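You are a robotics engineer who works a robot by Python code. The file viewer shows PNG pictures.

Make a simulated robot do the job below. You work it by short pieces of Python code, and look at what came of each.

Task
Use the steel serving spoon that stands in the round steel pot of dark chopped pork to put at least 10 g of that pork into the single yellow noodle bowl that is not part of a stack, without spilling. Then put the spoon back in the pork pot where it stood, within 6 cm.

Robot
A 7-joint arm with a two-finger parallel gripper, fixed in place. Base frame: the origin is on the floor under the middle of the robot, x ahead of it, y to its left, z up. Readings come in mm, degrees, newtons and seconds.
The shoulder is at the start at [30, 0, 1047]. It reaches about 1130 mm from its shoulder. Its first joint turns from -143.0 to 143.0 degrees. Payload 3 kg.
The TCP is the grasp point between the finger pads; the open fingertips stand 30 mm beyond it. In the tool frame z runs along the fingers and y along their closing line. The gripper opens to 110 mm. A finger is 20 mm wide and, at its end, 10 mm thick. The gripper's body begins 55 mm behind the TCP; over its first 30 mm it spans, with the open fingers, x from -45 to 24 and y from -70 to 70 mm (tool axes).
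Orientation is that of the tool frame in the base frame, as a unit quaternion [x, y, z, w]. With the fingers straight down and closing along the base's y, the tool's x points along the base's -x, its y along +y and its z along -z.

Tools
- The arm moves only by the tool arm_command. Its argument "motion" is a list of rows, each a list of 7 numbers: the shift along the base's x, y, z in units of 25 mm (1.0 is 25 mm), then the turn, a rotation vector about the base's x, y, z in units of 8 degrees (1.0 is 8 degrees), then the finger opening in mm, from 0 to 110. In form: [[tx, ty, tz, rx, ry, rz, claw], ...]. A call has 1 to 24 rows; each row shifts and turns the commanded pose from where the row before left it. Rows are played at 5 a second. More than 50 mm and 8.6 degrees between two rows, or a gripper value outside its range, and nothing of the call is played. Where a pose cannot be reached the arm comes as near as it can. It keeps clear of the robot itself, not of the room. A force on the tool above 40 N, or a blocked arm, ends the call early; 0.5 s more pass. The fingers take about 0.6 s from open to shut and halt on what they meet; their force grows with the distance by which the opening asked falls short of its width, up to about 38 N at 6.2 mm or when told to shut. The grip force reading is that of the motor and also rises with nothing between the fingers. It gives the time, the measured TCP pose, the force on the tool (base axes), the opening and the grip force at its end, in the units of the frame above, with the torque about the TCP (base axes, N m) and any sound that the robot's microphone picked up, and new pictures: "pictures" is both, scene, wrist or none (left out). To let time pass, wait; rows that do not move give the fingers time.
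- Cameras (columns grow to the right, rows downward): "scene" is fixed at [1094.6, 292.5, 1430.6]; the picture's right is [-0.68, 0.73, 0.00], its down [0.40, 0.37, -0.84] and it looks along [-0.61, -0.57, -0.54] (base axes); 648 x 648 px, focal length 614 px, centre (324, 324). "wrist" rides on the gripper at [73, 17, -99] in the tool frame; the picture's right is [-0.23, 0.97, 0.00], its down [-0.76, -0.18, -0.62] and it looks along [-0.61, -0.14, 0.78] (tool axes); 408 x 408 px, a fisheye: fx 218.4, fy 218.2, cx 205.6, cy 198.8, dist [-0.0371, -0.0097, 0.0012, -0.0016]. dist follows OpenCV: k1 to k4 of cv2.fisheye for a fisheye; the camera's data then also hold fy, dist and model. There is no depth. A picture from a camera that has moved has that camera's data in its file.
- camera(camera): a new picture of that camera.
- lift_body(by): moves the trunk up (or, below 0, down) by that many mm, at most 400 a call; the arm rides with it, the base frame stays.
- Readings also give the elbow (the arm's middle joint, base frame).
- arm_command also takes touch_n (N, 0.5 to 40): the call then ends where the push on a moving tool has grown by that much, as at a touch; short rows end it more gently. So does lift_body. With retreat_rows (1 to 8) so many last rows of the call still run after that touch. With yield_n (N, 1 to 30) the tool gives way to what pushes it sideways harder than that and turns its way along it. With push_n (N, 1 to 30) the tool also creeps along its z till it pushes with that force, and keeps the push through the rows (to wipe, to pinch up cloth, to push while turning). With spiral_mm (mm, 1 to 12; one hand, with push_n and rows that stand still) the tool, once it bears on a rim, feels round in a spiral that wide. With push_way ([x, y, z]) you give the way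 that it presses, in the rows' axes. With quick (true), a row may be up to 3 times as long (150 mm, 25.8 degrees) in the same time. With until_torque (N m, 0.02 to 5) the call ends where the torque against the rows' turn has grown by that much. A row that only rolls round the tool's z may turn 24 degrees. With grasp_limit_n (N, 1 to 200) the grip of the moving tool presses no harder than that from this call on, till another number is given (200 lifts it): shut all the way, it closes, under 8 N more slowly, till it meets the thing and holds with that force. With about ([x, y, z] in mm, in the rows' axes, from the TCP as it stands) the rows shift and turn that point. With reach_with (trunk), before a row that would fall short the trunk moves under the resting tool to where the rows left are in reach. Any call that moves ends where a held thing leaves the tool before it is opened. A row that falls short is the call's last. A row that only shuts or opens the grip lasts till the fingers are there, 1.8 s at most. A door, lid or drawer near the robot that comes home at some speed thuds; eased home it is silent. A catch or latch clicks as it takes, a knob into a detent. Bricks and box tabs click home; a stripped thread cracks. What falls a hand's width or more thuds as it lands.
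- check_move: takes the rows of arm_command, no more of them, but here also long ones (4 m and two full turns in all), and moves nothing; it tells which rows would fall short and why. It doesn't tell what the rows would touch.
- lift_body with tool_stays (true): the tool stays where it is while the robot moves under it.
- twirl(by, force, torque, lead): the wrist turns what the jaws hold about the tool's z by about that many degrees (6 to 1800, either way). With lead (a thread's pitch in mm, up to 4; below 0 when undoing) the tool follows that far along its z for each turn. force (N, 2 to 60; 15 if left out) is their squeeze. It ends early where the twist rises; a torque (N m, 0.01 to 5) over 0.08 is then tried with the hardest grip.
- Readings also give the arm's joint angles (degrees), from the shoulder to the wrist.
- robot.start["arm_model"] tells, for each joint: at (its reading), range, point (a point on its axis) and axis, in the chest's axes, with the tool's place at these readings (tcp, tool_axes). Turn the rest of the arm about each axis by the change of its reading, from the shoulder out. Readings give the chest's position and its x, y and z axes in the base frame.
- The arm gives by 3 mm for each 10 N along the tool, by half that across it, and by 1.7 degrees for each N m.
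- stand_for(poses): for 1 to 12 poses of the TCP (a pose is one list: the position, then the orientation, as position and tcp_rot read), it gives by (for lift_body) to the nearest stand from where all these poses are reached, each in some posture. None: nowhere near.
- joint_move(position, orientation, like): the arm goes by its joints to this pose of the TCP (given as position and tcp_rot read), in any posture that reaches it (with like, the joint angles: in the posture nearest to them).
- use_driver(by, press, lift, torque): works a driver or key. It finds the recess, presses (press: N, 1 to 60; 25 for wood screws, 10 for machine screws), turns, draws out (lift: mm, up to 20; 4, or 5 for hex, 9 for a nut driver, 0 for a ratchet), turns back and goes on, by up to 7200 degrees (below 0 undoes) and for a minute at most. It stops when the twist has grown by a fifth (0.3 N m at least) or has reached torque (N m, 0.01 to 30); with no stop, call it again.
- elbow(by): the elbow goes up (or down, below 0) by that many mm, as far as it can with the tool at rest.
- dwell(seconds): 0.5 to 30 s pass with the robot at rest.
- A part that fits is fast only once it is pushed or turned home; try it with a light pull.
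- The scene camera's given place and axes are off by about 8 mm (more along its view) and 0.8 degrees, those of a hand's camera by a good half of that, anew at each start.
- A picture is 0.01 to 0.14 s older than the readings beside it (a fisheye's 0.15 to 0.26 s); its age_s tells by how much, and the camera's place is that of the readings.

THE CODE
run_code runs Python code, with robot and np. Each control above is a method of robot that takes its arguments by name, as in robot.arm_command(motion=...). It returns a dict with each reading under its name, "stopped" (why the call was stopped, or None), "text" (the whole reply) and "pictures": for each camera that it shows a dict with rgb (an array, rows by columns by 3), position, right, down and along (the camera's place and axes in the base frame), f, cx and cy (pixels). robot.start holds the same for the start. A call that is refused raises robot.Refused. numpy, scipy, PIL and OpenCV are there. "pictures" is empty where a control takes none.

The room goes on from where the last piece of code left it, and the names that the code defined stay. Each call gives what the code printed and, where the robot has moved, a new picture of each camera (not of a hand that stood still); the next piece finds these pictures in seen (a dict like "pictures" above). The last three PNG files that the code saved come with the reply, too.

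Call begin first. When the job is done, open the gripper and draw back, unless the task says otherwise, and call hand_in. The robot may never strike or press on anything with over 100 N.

Request:
begin()

```text
The code runs in /workdir/runs/start0.
clock: 0.0
position: [458.6, -188.0, 1088.4]
tcp_rot: [0.0, 1.0, 0.0, -0.001]
wrist_force: [0.6, 0.7, 0.3]
moment: [0.0, 0.01, -0.01]
finger_gap: 109.6
grip_force: 0.1
joint angles: [17.1, 7.7, 10.0, 27.2, -24.6, 16.5, -8.6]
elbow: [298.8, -162.2, 1502.5]
trunk travel left (down, up): [-425.0, 65.0]
chest position: [0.9, -0.1, 1130.2]
chest axes: [[1.0, -0.0002, -0.0005], [0.0002, 1.0, 0.0], [0.0005, 0.0, 1.0]]
at 0 s; pictures: scene, wrist
```

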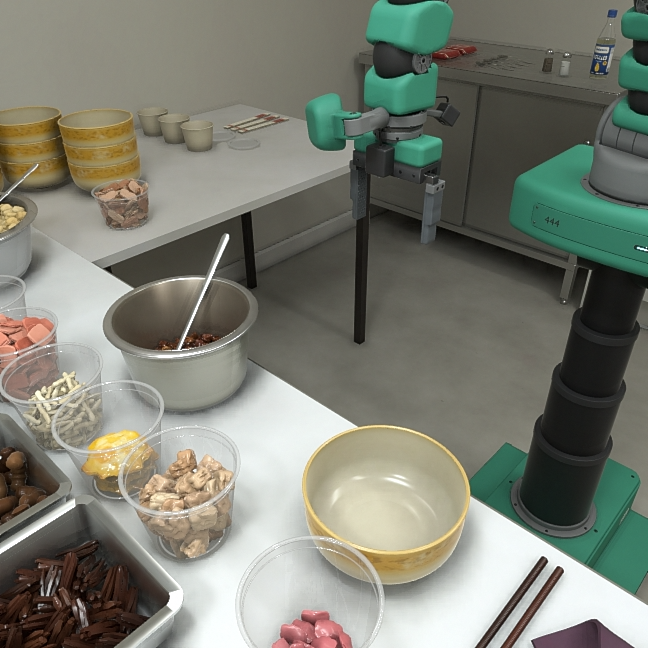

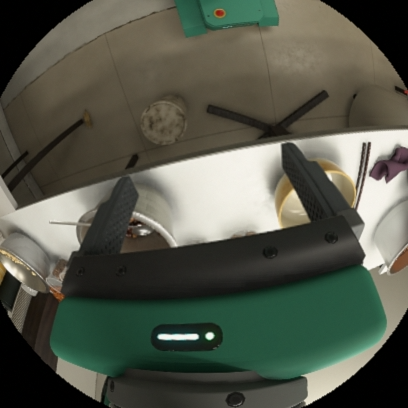

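```python
import numpy as np, cv2
from PIL import Image
s=robot.start
for k,v in s.items():
    if k!='pictures': print(k,v)
for c,p in s['pictures'].items():
    print(c,{k:v for k,v in p.items() if k!='rgb'})
im=Image.fromarray(s['pictures']['scene']['rgb'])
im.crop((80,210,290,420)).resize((1050,1050),Image.LANCZOS).save('a.png')
im.resize((1296,1296),Image.LANCZOS).save('b.png')
Image.fromarray(s['pictures']['wrist']['rgb']).resize((1224,1224),Image.LANCZOS).save('c.png')
```

```text
stopped None
text clock: 0.0
position: [458.6, -188.0, 1088.4]
tcp_rot: [0.0, 1.0, 0.0, -0.001]
wrist_force: [0.6, 0.7, 0.3]
moment: [0.0, 0.01, -0.01]
finger_gap: 109.6
grip_force: 0.1
joint angles: [17.1, 7.7, 10.0, 27.2, -24.6, 16.5, -8.6]
elbow: [298.8, -162.2, 1502.5]
trunk travel left (down, up): [-425.0, 65.0]
chest position: [0.9, -0.1, 1130.2]
chest axes: [[1.0, -0.0002, -0.0005], [0.0002, 1.0, 0.0], [0.0005, 0.0, 1.0]]
clock 0.0
position [458.6, -188.0, 1088.4]
tcp_rot [0.0, 1.0, 0.0, -0.001]
wrist_force [0.6, 0.7, 0.3]
moment [0.0, 0.01, -0.01]
finger_gap 109.6
grip_force 0.1
joint angles [17.1, 7.7, 10.0, 27.2, -24.6, 16.5, -8.6]
elbow [298.8, -162.2, 1502.5]
trunk travel left (down, up) [-425.0, 65.0]
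chest position [0.9, -0.1, 1130.2]
chest axes [[1.0, -0.0002, -0.0005], [0.0002, 1.0, 0.0], [0.0005, 0.0, 1.0]]
arm_model {'at': [17.1, 7.65, 10.04, 27.24, -24.59, 16.49, -8.62], 'range': [[-141.0, 141.0], [-24.0, 37.0], [-36.0, 36.0], [-17.0, 37.0], [-164.0, 164.0], [-39.0, 39.0], [-172.0, 172.0]], 'point': [[29.5, 0.0, -83.5], [56.7, -8.4, 142.3], [106.2, -36.7, 273.8], [296.3, -162.8, 373.1], [350.4, -171.1, 326.3], [456.9, -187.3, 155.9], [456.9, -187.3, 95.9]], 'axis': [[0.0005, 0.0, -1.0], [0.8822, 2.8673, 0.0003], [1.7605, -0.5416, -0.7794], [1.6164, 3.433, 1.2656], [0.7516, -0.1144, -0.6496], [0.4515, 2.9658, 0.0001], [0.0006, 0.0, -1.0]], 'slides': [False, False, False, False, False, False, False], 'tcp': [457.0, -187.3, -39.1], 'tool_axes': [[-1.0, 0.0006, -0.0006], [0.0006, 1.0, 0.0], [0.0006, 0.0, -1.0]]}
scene {'position': array([1094.6,  292.5, 1430.6]), 'right': array([-0.6813,  0.732 ,  0.    ]), 'down': array([ 0.3987,  0.3711, -0.8386]), 'along': array([-0.6139, -0.5714, -0.5447]), 'f': 613.5, 'cx': 324.0, 'cy': 324.0, 'age_s': 0.1}
wrist {'position': array([ 385.5, -168.8, 1189.1]), 'right': array([2.286e-01, 9.736e-01, 9.000e-04]), 'down': array([ 0.7608, -0.1792,  0.6238]), 'along': array([ 0.6074, -0.1419, -0.7816]), 'f': 218.4, 'cx': 205.6, 'cy': 198.8, 'fy': 218.2, 'dist': array([-0.0371, -0.0097,  0.0012, -0.0016]), 'model': 'fisheye', 'age_s': 0.215}
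at 0 s; pictures: a.png, b.png, c.png
```

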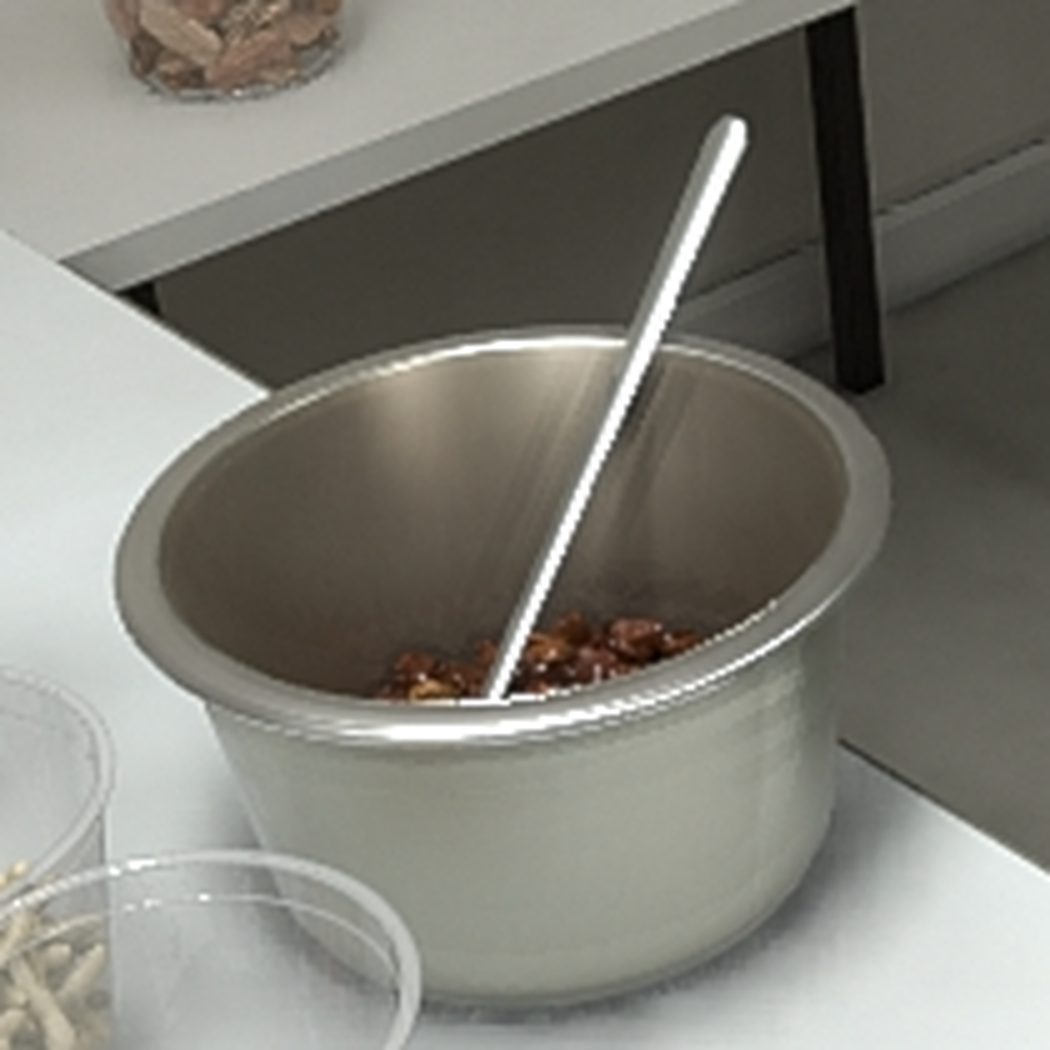

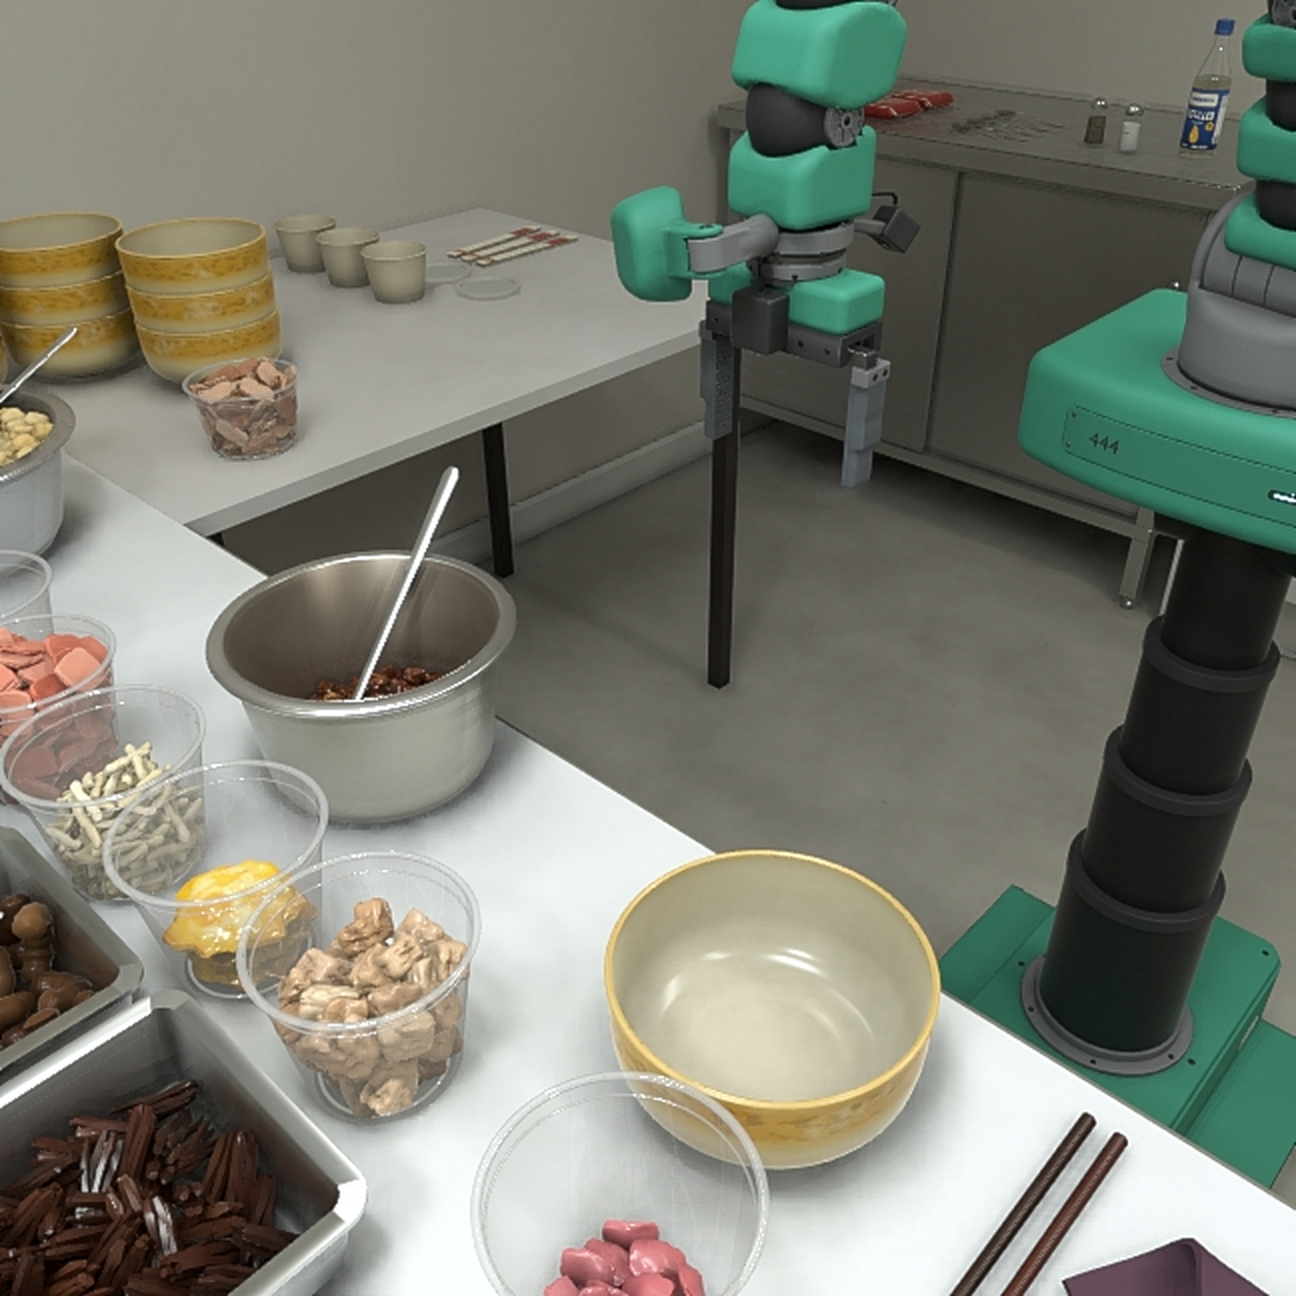

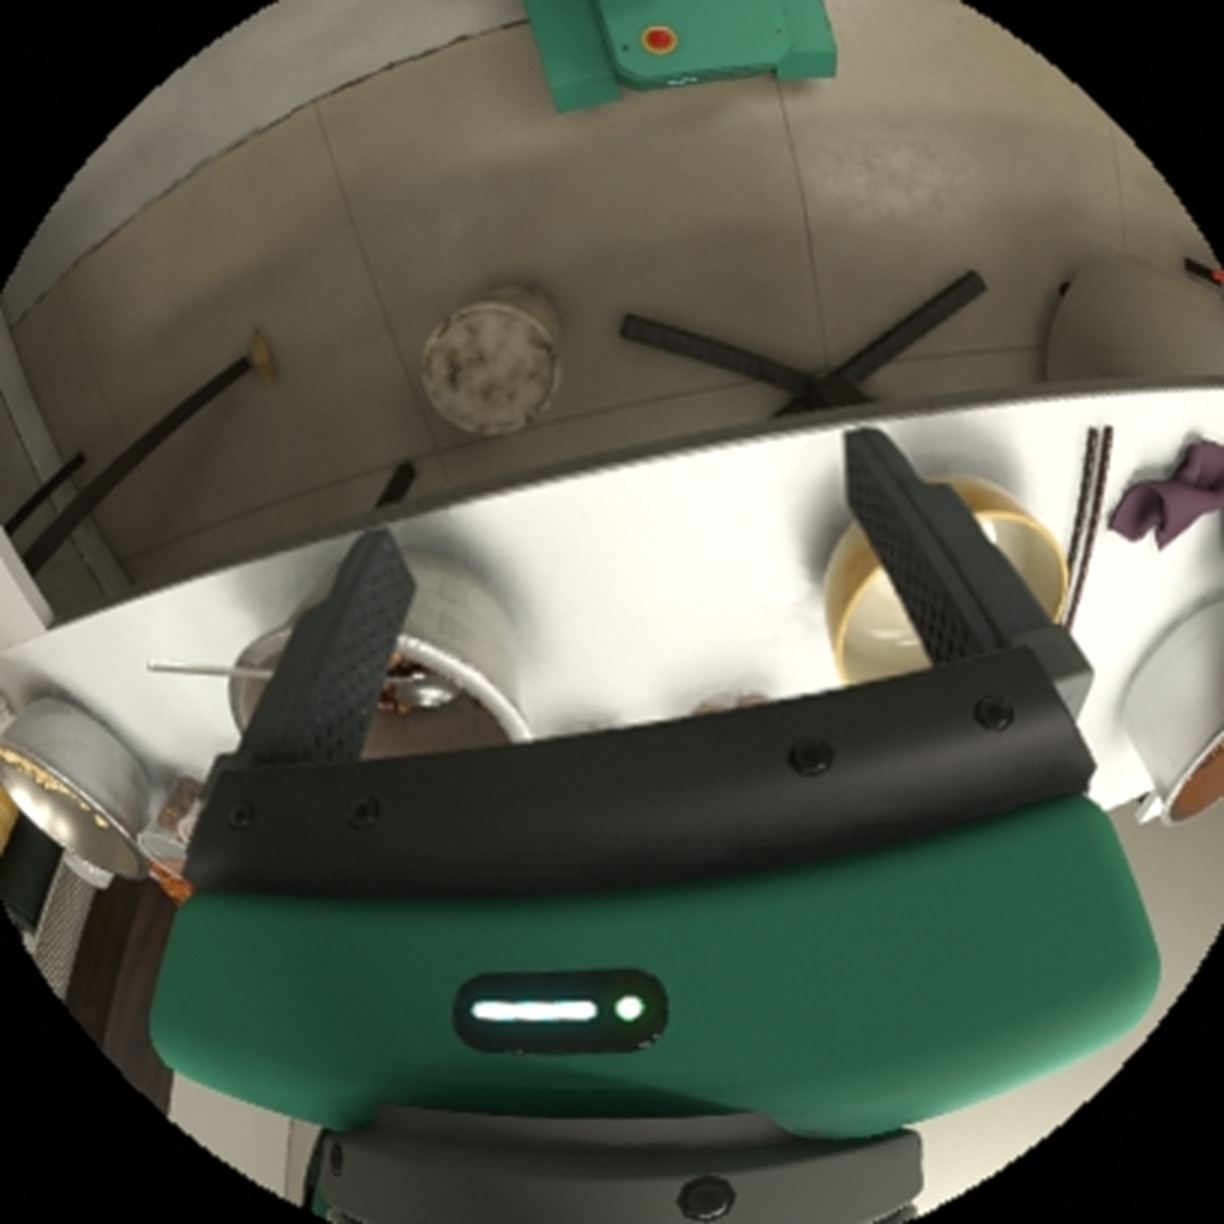

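```python
from scipy.spatial.transform import Rotation as R
from scipy.optimize import least_squares
np.set_printoptions(precision=2,suppress=True,linewidth=150)
def ray(p,uv):
    u,v=uv
    if p.get('model')=='fisheye':
        x=(u-p['cx'])/p['f']; y=(v-p['cy'])/p['fy']
        td=np.hypot(x,y); k=p['dist']; t=td
        for _ in range(20):
            t=td/(1+k[0]*t**2+k[1]*t**4+k[2]*t**6+k[3]*t**8)
        d=np.array([x/max(td,1e-9)*np.sin(t),y/max(td,1e-9)*np.sin(t),np.cos(t)])
    else:
        d=np.array([(u-p['cx'])/p['f'],(v-p['cy'])/p['f'],1.])
    d=d[0]*p['right']+d[1]*p['down']+d[2]*p['along']
    return np.array(p['position'],float),d/np.linalg.norm(d)
def proj(p,X):
    X=np.atleast_2d(X)-p['position']
    x,y,z=X@p['right'],X@p['down'],X@p['along']
    if p.get('model')=='fisheye':
        r=np.hypot(x,y); t=np.arctan2(r,z); k=p['dist']
        td=t*(1+k[0]*t**2+k[1]*t**4+k[2]*t**6+k[3]*t**8)
        return np.stack([p['cx']+p['f']*td*x/np.maximum(r,1e-9),p['cy']+p['fy']*td*y/np.maximum(r,1e-9)],1)
    return np.stack([p['cx']+p['f']*x/z,p['cy']+p['f']*y/z],1)
def tri(obs):
    A=np.zeros((3,3));b=np.zeros(3);rs=[ray(p,uv) for p,uv in obs]
    for o,d in rs:
        M=np.eye(3)-np.outer(d,d);A+=M;b+=M@o
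    X=np.linalg.solve(A,b)
    return X,np.array([np.linalg.norm(np.cross(X-o,d)) for o,d in rs])
def onz(p,uv,z):
    o,d=ray(p,uv);return o+d*(z-o[2])/d[2]
S0=s['pictures']['scene'];W0=s['pictures']['wrist']
print('tip',tri([(S0,(226.5,235)),(W0,(50,222))]))
print('chop1',tri([(S0,(544,558)),(W0,(364.5,143))]))
print('chop2',tri([(S0,(560,568)),(W0,(369,143))]))
print('finger L',tri([(S0,(427,241)),(W0,(287,144))]))
print('finger R',tri([(S0,(358,217)),(W0,(126,178))]))
for z in (780,800,820,840,860):
    print(z,onz(S0,(250,360),z),onz(S0,(640,600),z),onz(W0,(200,153),z),onz(W0,(330,132),z),onz(W0,(50,198),z))
```

```text
tip (array([ 524.17, -456.26,  999.82]), array([3.16, 3.16]))
chop1 (array([598.34, 165.51, 812.29]), array([10.52, 10.52]))
chop2 (array([599.49, 183.83, 811.79]), array([12.23, 12.23]))
finger L (array([ 444.31, -127.58, 1070.78]), array([4.63, 4.63]))
finger R (array([ 447.78, -239.77, 1072.43]), array([1.89, 1.89]))
780 [ 537.75 -406.31  780.  ] [540.33 273.16 780.  ] [ 581.85 -226.51  780.  ] [581.87  69.15 780.  ] [ 593.8  -695.09  780.  ]
800 [ 554.87 -384.83  800.  ] [557.37 273.75 800.  ] [ 572.25 -223.69  800.  ] [572.27  57.52 800.  ] [ 583.62 -669.36  800.  ]
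820 [ 571.99 -363.35  820.  ] [574.41 274.34 820.  ] [ 562.65 -220.86  820.  ] [562.67  45.88 820.  ] [ 573.43 -643.63  820.  ]
840 [ 589.11 -341.86  840.  ] [591.45 274.94 840.  ] [ 553.05 -218.04  840.  ] [553.07  34.25 840.  ] [ 563.25 -617.9   840.  ]
860 [ 606.22 -320.38  860.  ] [608.49 275.53 860.  ] [ 543.45 -215.22  860.  ] [543.47  22.62 860.  ] [ 553.07 -592.18  860.  ]
at 0 s; pictures: none, as the robot has not moved
```

```python
rim=np.array([(114,580),(135,500),(200,430),(300,375),(420,338),(540,326),(720,340),(820,385),(875,440),(890,500),(865,570),(790,635),(680,700),(560,735),(440,748),(300,735),(200,700),(135,645)])/5+np.array([80,210])-0.4
def fitc(P):
    f=least_squares(lambda q:np.hypot(P[:,0]-q[0],P[:,1]-q[1])-q[2],[P[:,0].mean(),P[:,1].mean(),80]);return f.x,np.abs(f.fun).max()
for z in (900,920,940):
    print(z,fitc(np.array([onz(S0,u,z) for u in rim])))
brim=np.array([(605,975),(640,895),(760,850),(880,885),(940,985),(900,1070),(780,1110),(660,1075)])/2
for z in (880,900,920):
    print(z,fitc(np.array([onz(S0,u,z) for u in brim])))
cur=dict(s)
def pose(r=None):
    r=r or cur
    return np.array(r['position'],float),R.from_quat(r['tcp_rot'])
grip=110
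def rows_to(p0,R0,p1,R1,g,step=25,astep=5):
    rv=(R1*R0.inv()).as_rotvec(degrees=True);d=np.array(p1)-p0
    n=int(max(1,np.ceil(np.linalg.norm(d)/step),np.ceil(np.linalg.norm(rv)/astep)))
    return [list(map(float,list(d/n/25)+list(rv/n/8)+[g]))]*n
def short(r):
    print({k:r.get(k) for k in ('clock','position','tcp_rot','wrist_force','moment','finger_gap','grip_force','joint angles','stopped')})
    ex=[l for l in r['text'].split('\n') if l.split(':')[0] not in ('clock','position','tcp_rot','wrist_force','moment','finger_gap','grip_force','joint angles','elbow','trunk travel left (down, up)','chest position','chest axes')]
    if ex: print(ex)
def play(rows,pictures='none',**kw):
    global cur
    for i in range(0,len(rows),24):
        last=i+24>=len(rows)
        k=dict(kw)
        if last and pictures!='none': k['pictures']=pictures
        cur=robot.arm_command(motion=rows[i:i+24],**k)
        if cur['stopped']: break
    short(cur);return cur
def go(p1,R1=None,g=None,step=25,astep=5,**kw):
    global grip
    if g is not None: grip=g
    p0,R0=pose()
    return play(rows_to(p0,R0,p1,R1 if R1 is not None else R0,grip,step,astep),**kw)
def snap(c='wrist'):
    robot.dwell(seconds=0.5)
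    return robot.camera(camera=c)['pictures'][c]
def save(p,name,box=None,k=3):
    im=Image.fromarray(p['rgb'])
    if box: im=im.crop(box)
    im.resize((int(im.width*k),int(im.height*k)),Image.LANCZOS).save(name)
Rd=R.from_quat([0,1,0,0])
p0,R0=pose()
print(robot.check_move(motion=rows_to(p0,R0,[680,-340,1110],Rd,110))['text'])
```

```text
900 (array([ 629.92, -460.19,  127.06]), np.float64(4.069936016409983))
920 (array([ 647.43, -431.81,  122.27]), np.float64(3.916527195817352))
940 (array([ 664.95, -403.44,  117.48]), np.float64(3.76311837277332))
880 (array([676.05,   1.9 ,  98.81]), np.float64(2.697427390762499))
900 (array([691.25,  12.45,  95.22]), np.float64(2.5994460065830367))
920 (array([706.46,  23.01,  91.64]), np.float64(2.5014646233387055))
every row is in reach
at 0 s; pictures: scene, wrist
```

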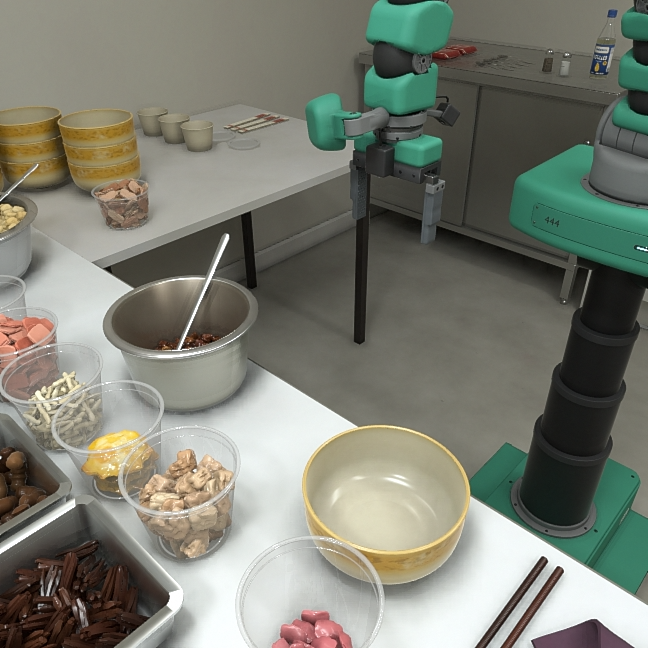

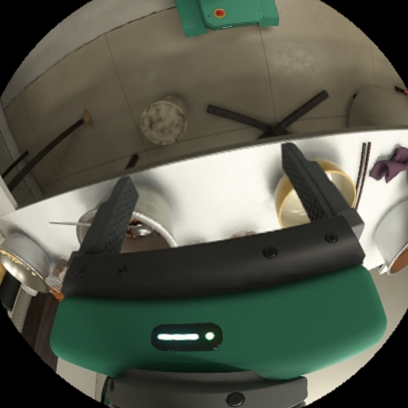

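```python
go([660,-400,1110],Rd)
W1=snap();save(W1,'a.png')
```

```text
{'clock': 3.8, 'position': [659.8, -397.9, 1111.4], 'tcp_rot': [0.0, 1.0, 0.0, -0.002], 'wrist_force': [0.8, -0.7, 0.8], 'moment': [0.0, 0.02, 0.01], 'finger_gap': 109.6, 'grip_force': 0.1, 'joint angles': [18.2, 27.6, 9.3, -4.4, -2.5, 38.2, -37.7], 'stopped': None}
["joints allow a turn about the tool's z of: [210.0, -140.0]"]
at 4 s; pictures: scene, wrist, a.png
```

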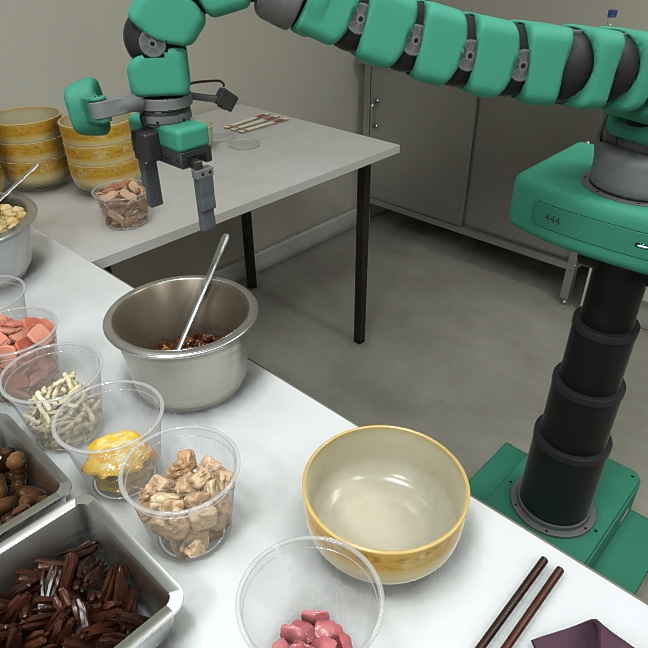

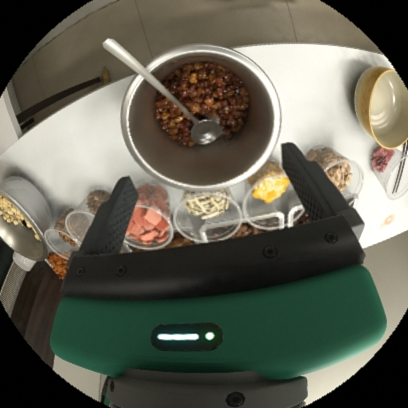

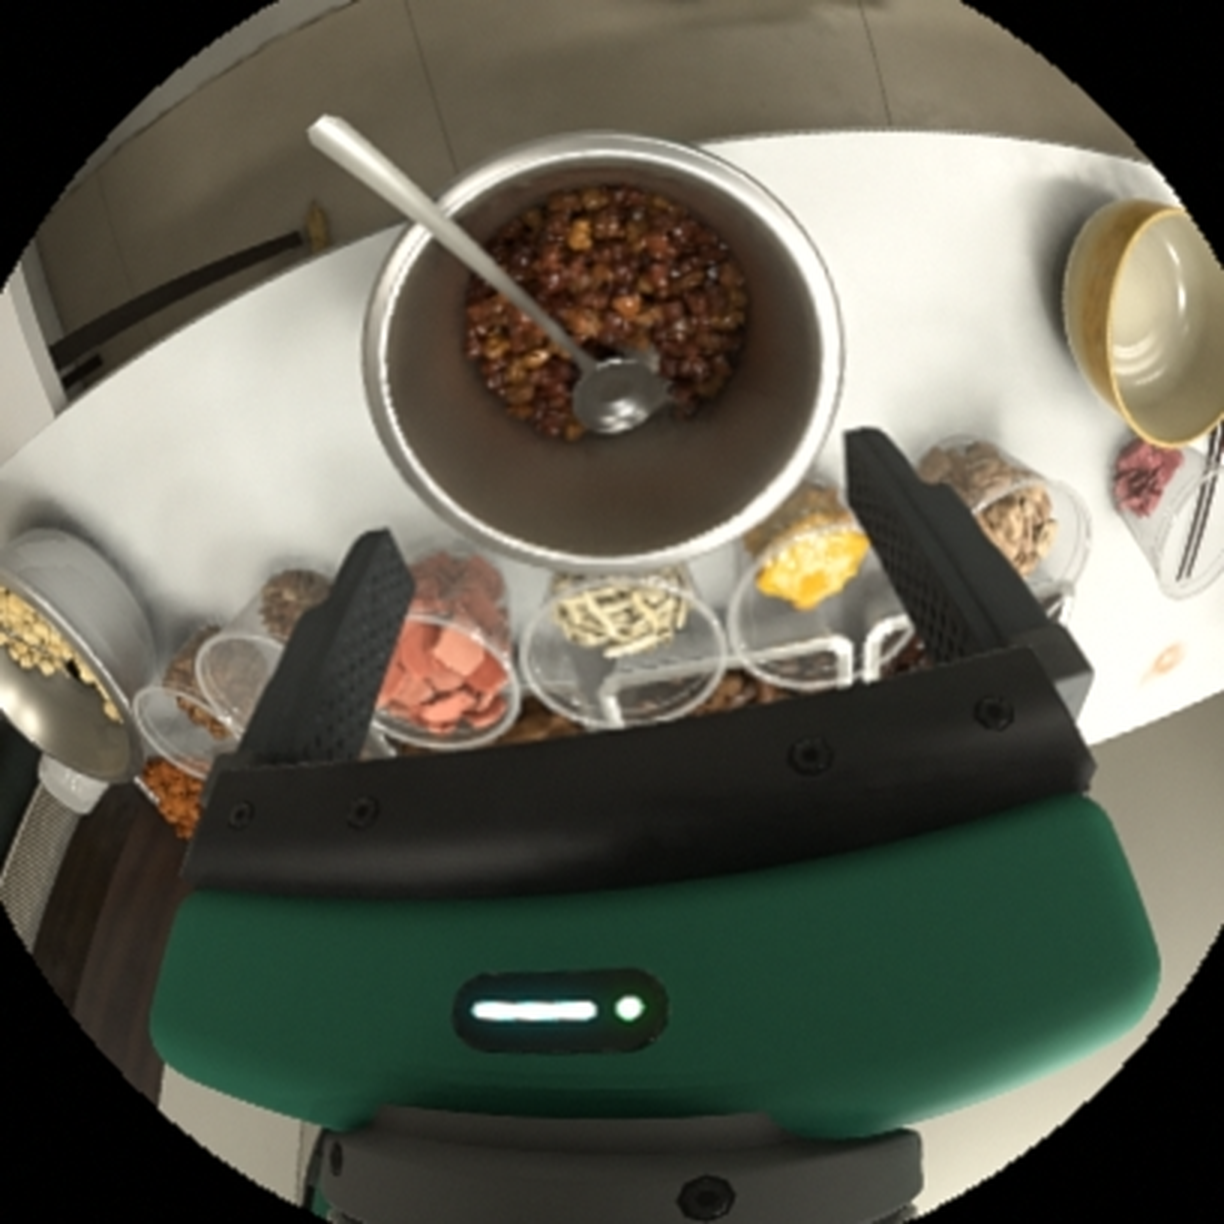

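```python
go([670,-380,1010],Rd)
W2=snap();save(W2,'a.png',(60,0,340,280),4.5)
go([600,-330,1050],Rd)
W3=snap();save(W3,'b.png',(0,0,280,280),4.5)
go([600,-330,1090],Rd)
go([570,-470,1090],Rd)
W4=snap();save(W4,'c.png',(100,0,380,280),4.5)
```

```text
{'clock': 5.7, 'position': [668.4, -379.5, 1010.8], 'tcp_rot': [0.001, 1.0, 0.0, 0.003], 'wrist_force': [-0.3, 0.6, -0.4], 'moment': [0.0, -0.02, 0.02], 'finger_gap': 109.6, 'grip_force': 0.1, 'joint angles': [17.5, 26.0, 9.1, 3.1, -3.5, 29.6, -35.2], 'stopped': None}
["joints allow a turn about the tool's z of: [210.0, -150.0]"]
{'clock': 7.4, 'position': [599.3, -332.4, 1049.1], 'tcp_rot': [0.0, 1.0, -0.001, 0.0], 'wrist_force': [0.2, 0.3, 0.6], 'moment': [-0.02, 0.02, 0.03], 'finger_gap': 109.6, 'grip_force': 0.1, 'joint angles': [17.9, 18.3, 9.6, 13.4, -11.6, 23.3, -29.8], 'stopped': None}
["joints allow a turn about the tool's z of: [200.0, -140.0]"]
{'clock': 8.7, 'position': [601.5, -329.5, 1090.1], 'tcp_rot': [-0.001, 1.0, 0.0, -0.001], 'wrist_force': [-0.2, -0.1, -0.2], 'moment': [0.04, -0.01, -0.03], 'finger_gap': 109.6, 'grip_force': 0.0, 'joint angles': [17.7, 17.6, 9.2, 12.5, -11.4, 25.4, -29.8], 'stopped': None}
["joints allow a turn about the tool's z of: [200.0, -140.0]"]
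{'clock': 10.3, 'position': [569.5, -468.8, 1091.7], 'tcp_rot': [-0.002, 1.0, 0.001, -0.001], 'wrist_force': [-0.1, -0.6, 0.5], 'moment': [0.01, -0.02, -0.03], 'finger_gap': 109.6, 'grip_force': 0.2, 'joint angles': [23.1, 22.4, 11.9, 4.6, -9.0, 30.9, -45.8], 'stopped': None}
["joints allow a turn about the tool's z of: [220.0, -130.0]"]
at 11 s; pictures: scene, wrist, a.png, b.png, c.png
```

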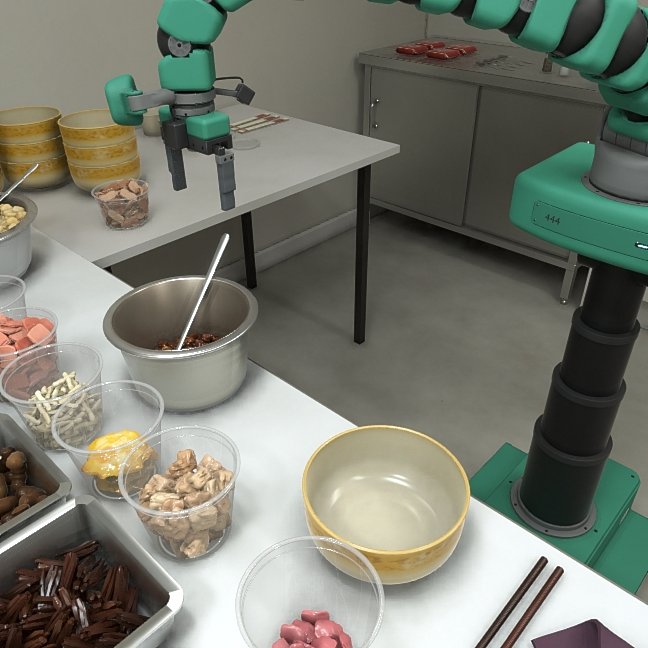

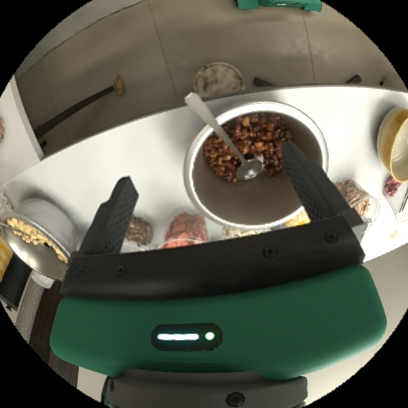

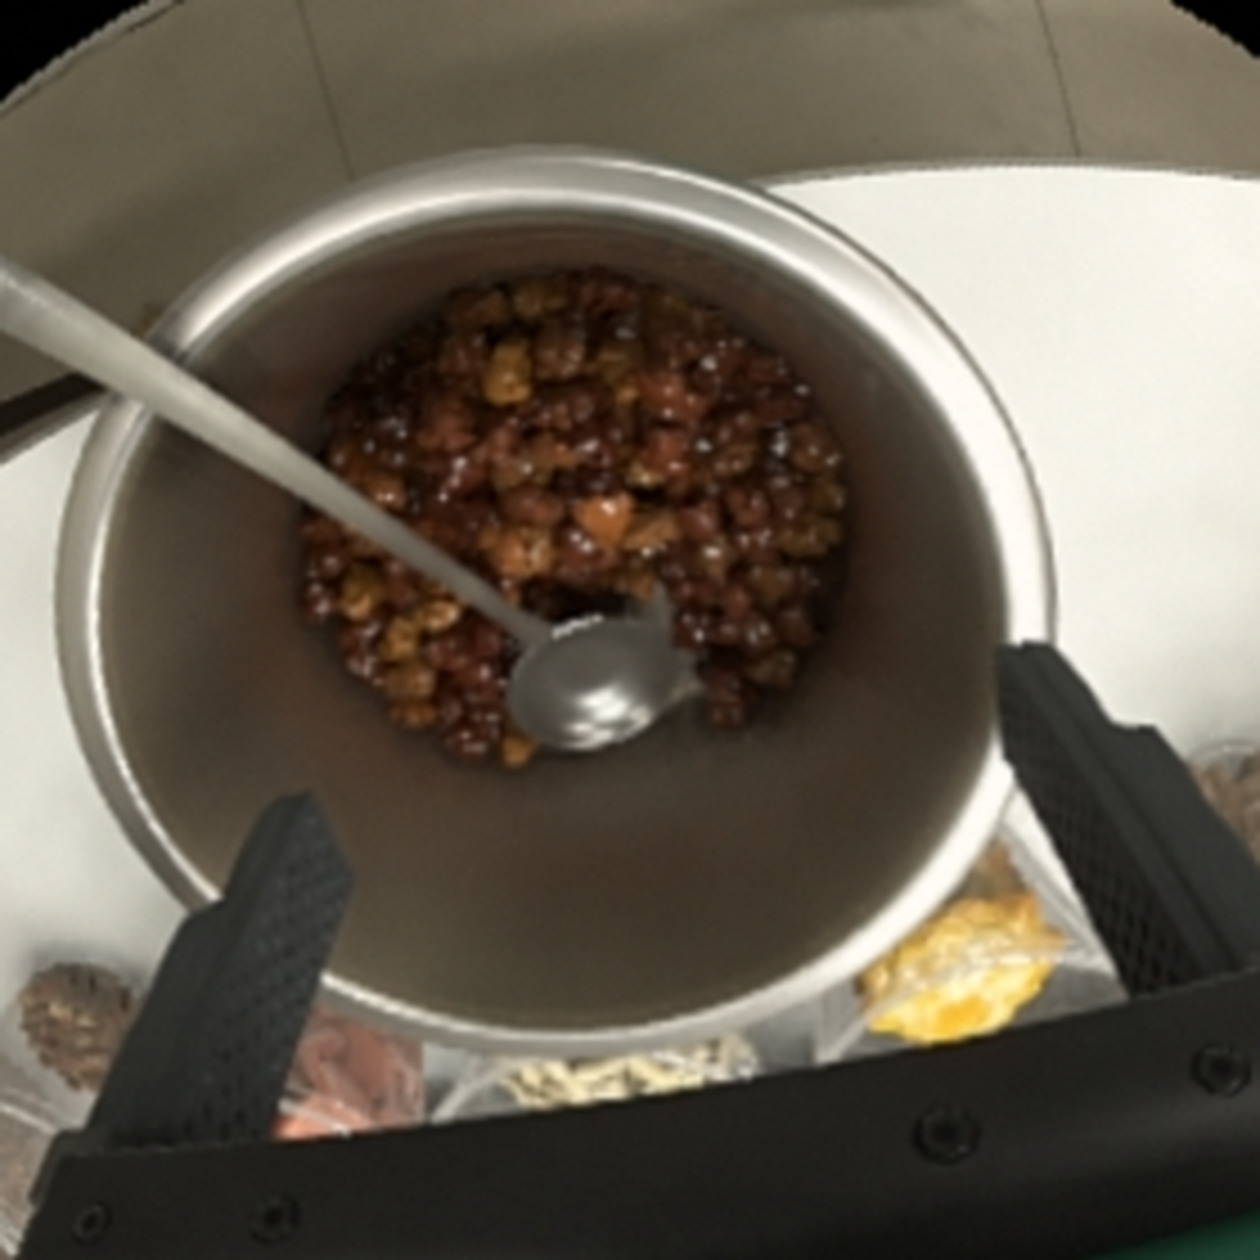

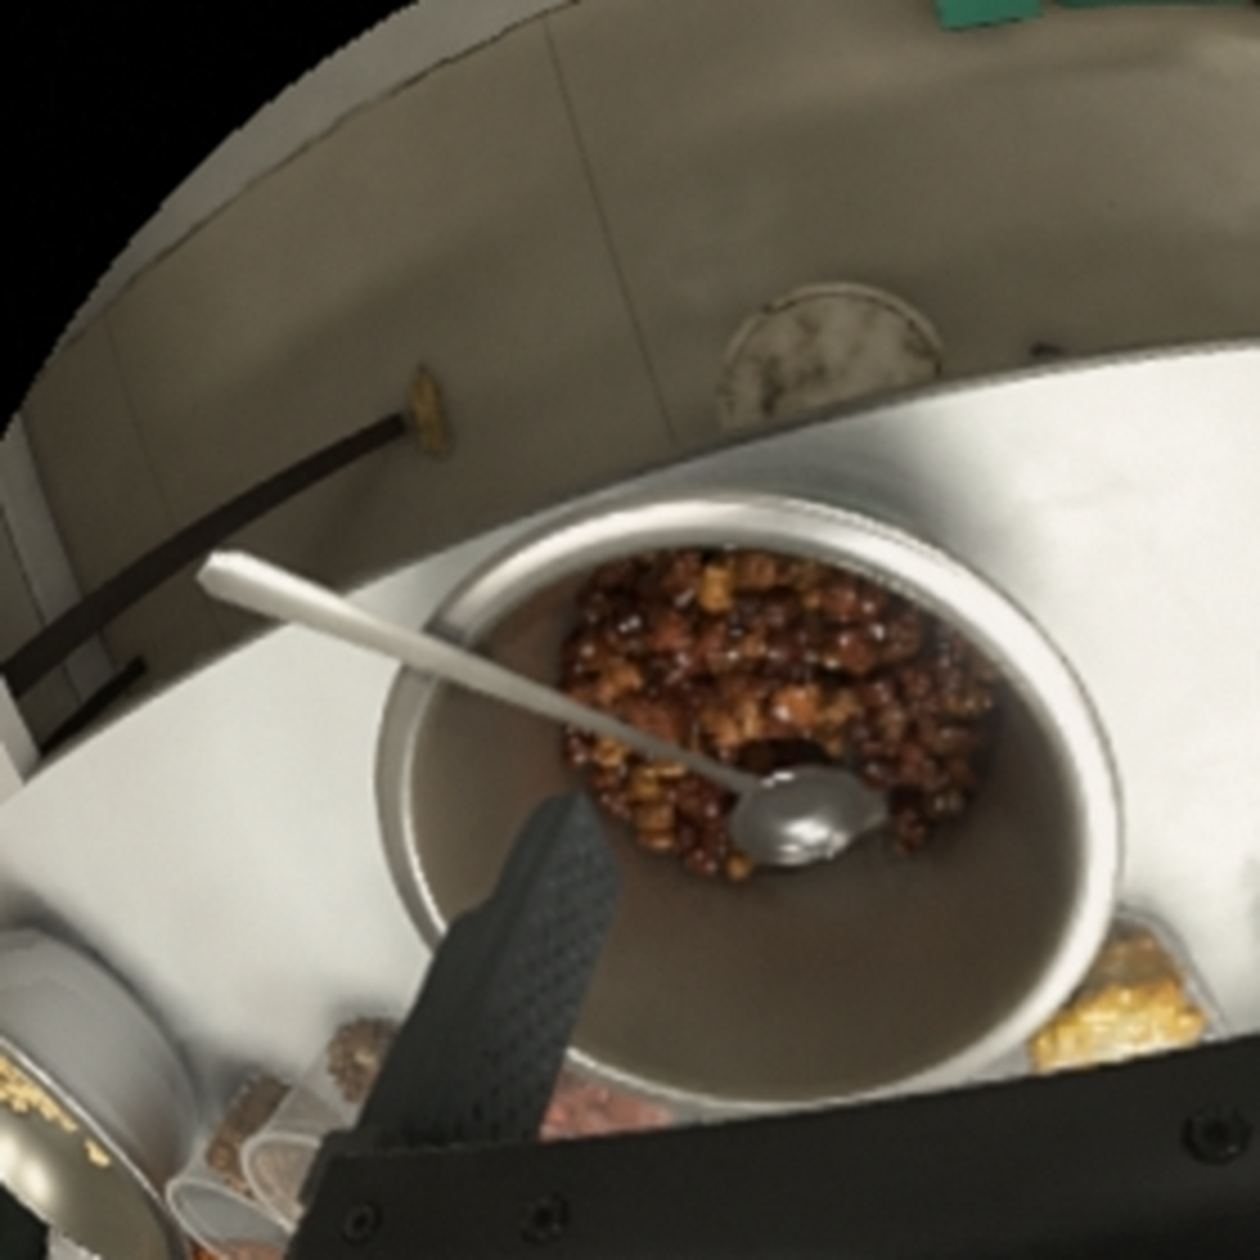

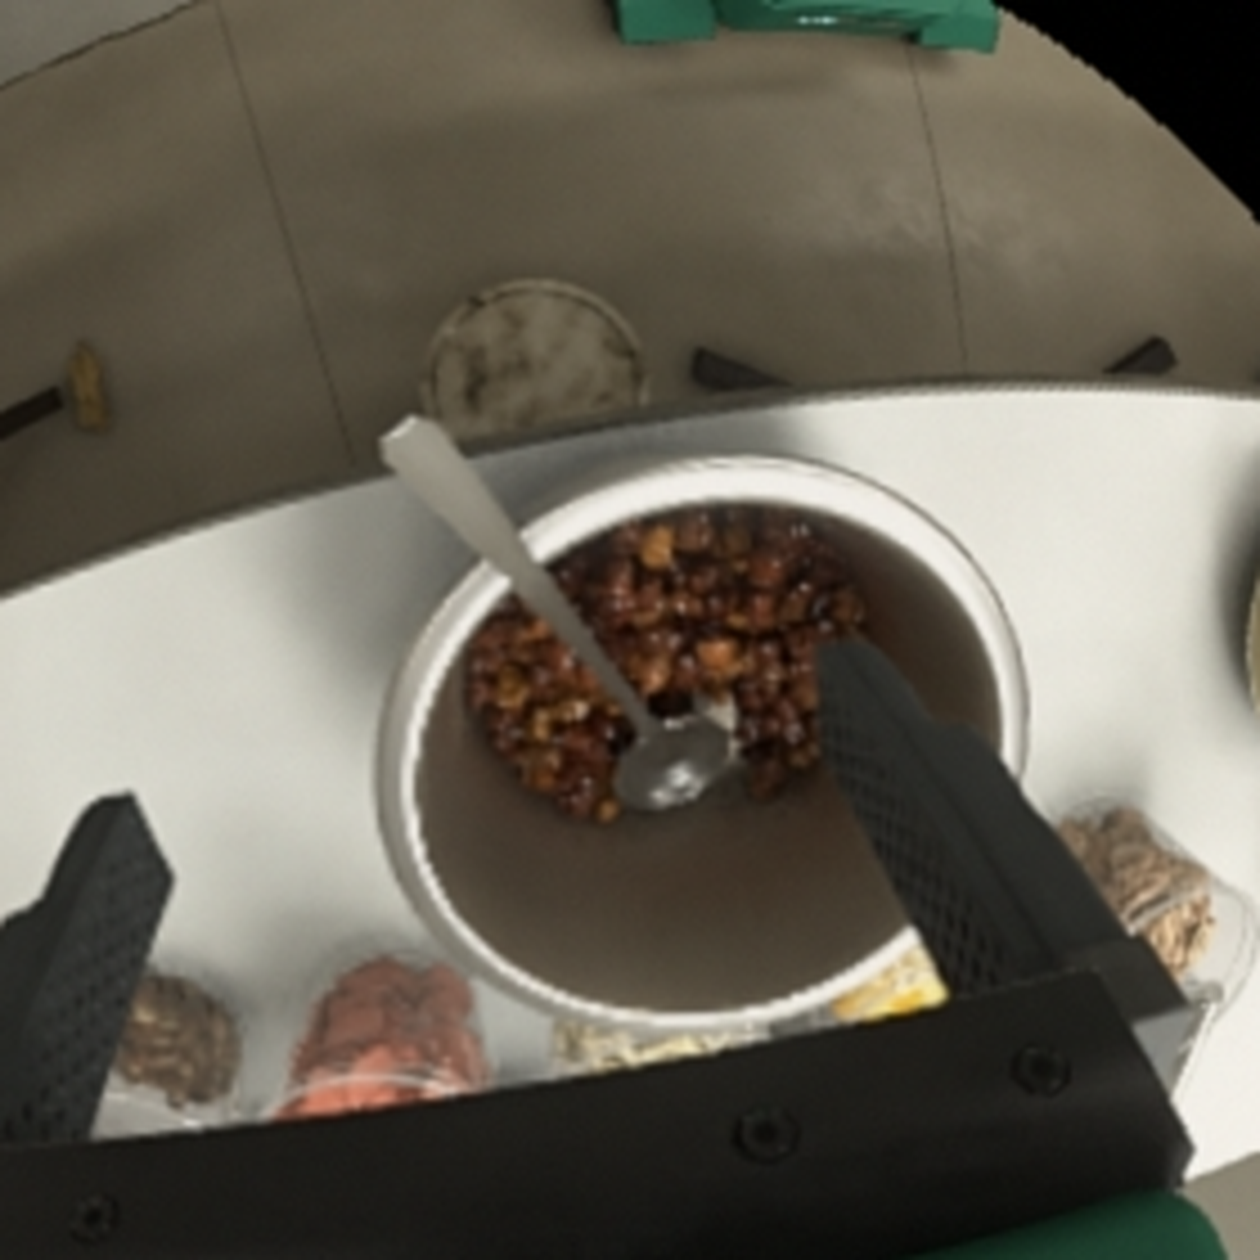

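```python
def U(xy,k=3,o=(0,0)): return (np.array(xy,float)+0.5)/k-0.5+np.array(o)
u0=lambda *a:U(a,3);u1=u0
u2=lambda *a:U(a,4.5,(60,0));u3=lambda *a:U(a,4.5);u4=lambda *a:U(a,4.5,(100,0))
us=lambda *a:U(a,5,(80,210))
pts={'tip':[(W0,u0(149,666)),(W1,u1(318,124)),(W3,u3(206,565)),(W4,u4(396,430))],
'A':[(W1,u1(580,236)),(W2,u2(507,372)),(W3,u3(715,588)),(W4,u4(657,547))],
'B':[(W1,u1(628,305)),(W2,u2(605,517)),(W3,u3(797,706)),(W4,u4(718,657))],
'C':[(W1,u1(573,432)),(W2,u2(515,748)),(W3,u3(738,867)),(W4,u4(607,808))],
'neck':[(W1,u1(592,365)),(W2,u2(540,637)),(W3,u3(755,785)),(W4,u4(650,727))],
'foot':[(W0,u0(262,355)),(W1,u1(318,226)),(W3,u3(428,412)),(W4,u4(88,388))]}
for k,v in pts.items(): print(k,tri(v))
rims=[(W1,[u1(*a) for a in [(362,350),(385,260),(500,155),(600,131),(720,155),(810,240),(846,350),(820,450),(740,535),(610,571),(470,535),(390,445)]]),
(W2,[u2(*a) for a in [(55,600),(80,450),(250,240),(400,165),(550,145),(770,190),(950,320),(1040,490),(1056,600),(950,900),(780,1015),(580,1052),(380,1010),(170,890),(85,750)]]),
(W3,[u3(*a) for a in [(374,780),(390,690),(540,535),(700,490),(900,530),(1050,650),(1122,800),(1100,940),(950,1075),(780,1110),(620,1075),(410,910)]]),
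(W4,[u4(*a) for a in [(376,780),(410,650),(600,485),(730,455),(880,490),(990,590),(1029,720),(850,995),(680,1030),(520,995),(410,890)]])]
def rimres(q,rims):
    out=[]
    for p,uvs in rims:
        P=np.array([onz(p,u,q[2]) for u in uvs]);out+=list(np.hypot(P[:,0]-q[0],P[:,1]-q[1])-q[3])
    return np.array(out)
f=least_squares(rimres,[660,-400,940,115],args=(rims,));print(f.x,f.fun.std())
print(proj(S0,tri(pts['tip'])[0]),us(733,116))
```

```text
tip (array([ 532.17, -477.22,  982.91]), array([1.11, 0.88, 0.18, 1.21]))
A (array([ 620.51, -411.99,  840.16]), array([0.57, 0.82, 0.96, 0.87]))
B (array([ 665.83, -395.64,  850.25]), array([1.47, 0.33, 1.6 , 1.29]))
C (array([ 745.89, -449.6 ,  821.72]), array([0.59, 0.66, 1.4 , 0.86]))
neck (array([ 701.47, -425.5 ,  834.7 ]), array([1.86, 1.08, 1.71, 1.35]))
foot (array([ 517.83, -947.26,   13.07]), array([2.97, 7.3 , 4.26, 5.27]))
[ 676.02 -410.52  927.17  111.51] 1.5899187160796457
[[216.53 243.83]] [226.2 232.8]
at 11 s; pictures: none, as the robot has not moved
```

```python
S4=seen['scene'];P4=pose()
def Rsp(az,el,roll=0):
    a,e=np.radians([az,el])
    d=np.array([np.cos(a)*np.cos(e),np.sin(a)*np.cos(e),-np.sin(e)])
    n=np.array([np.cos(a)*np.sin(e),np.sin(a)*np.sin(e),np.cos(e)])
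    return R.from_matrix(np.stack([np.cross(n,d),n,d],1))*R.from_euler('z',roll,degrees=True)
def chk(ps,g=40):
    p0,R0=pose();rows=[]
    for p,Q in ps:
        rows+=rows_to(p0,R0,p,Q,g,1000,170);p0,R0=np.array(p,float),Q
    print(robot.check_move(motion=rows)['text'])
Rg=Rsp(17,40);d=Rg.apply([0,0,1]);tip=np.array([532,-477,983.])
chk([([570,-450,1090],Rsp(17,90)),(tip-70*d+[0,0,30],Rg),(tip-70*d,Rg),(tip+15*d,Rg),([560,-450,1030],Rsp(17,70)),([560,-450,1120],Rg),([595,-155,1120],Rsp(60,40)),([595,-155,1030],Rsp(60,40)),([595,-155,1030],Rsp(60,40,120))])
go([600,-470,1090],Rsp(17,90))
W5=snap();S5=snap('scene');P5=pose();save(W5,'a.png')
```

```text
every row is in reach
{'clock': 14.2, 'position': [601.2, -471.5, 1089.1], 'tcp_rot': [0.599, 0.801, -0.002, 0.002], 'wrist_force': [-0.2, -0.2, 0.7], 'moment': [-0.03, 0.01, 0.01], 'finger_gap': 109.6, 'grip_force': 0.0, 'joint angles': [23.5, 25.5, 10.5, 0.0, -5.1, 34.1, 28.4], 'stopped': None}
["joints allow a turn about the tool's z of: [140.0, -210.0]"]
at 15 s; pictures: scene, wrist, a.png
```

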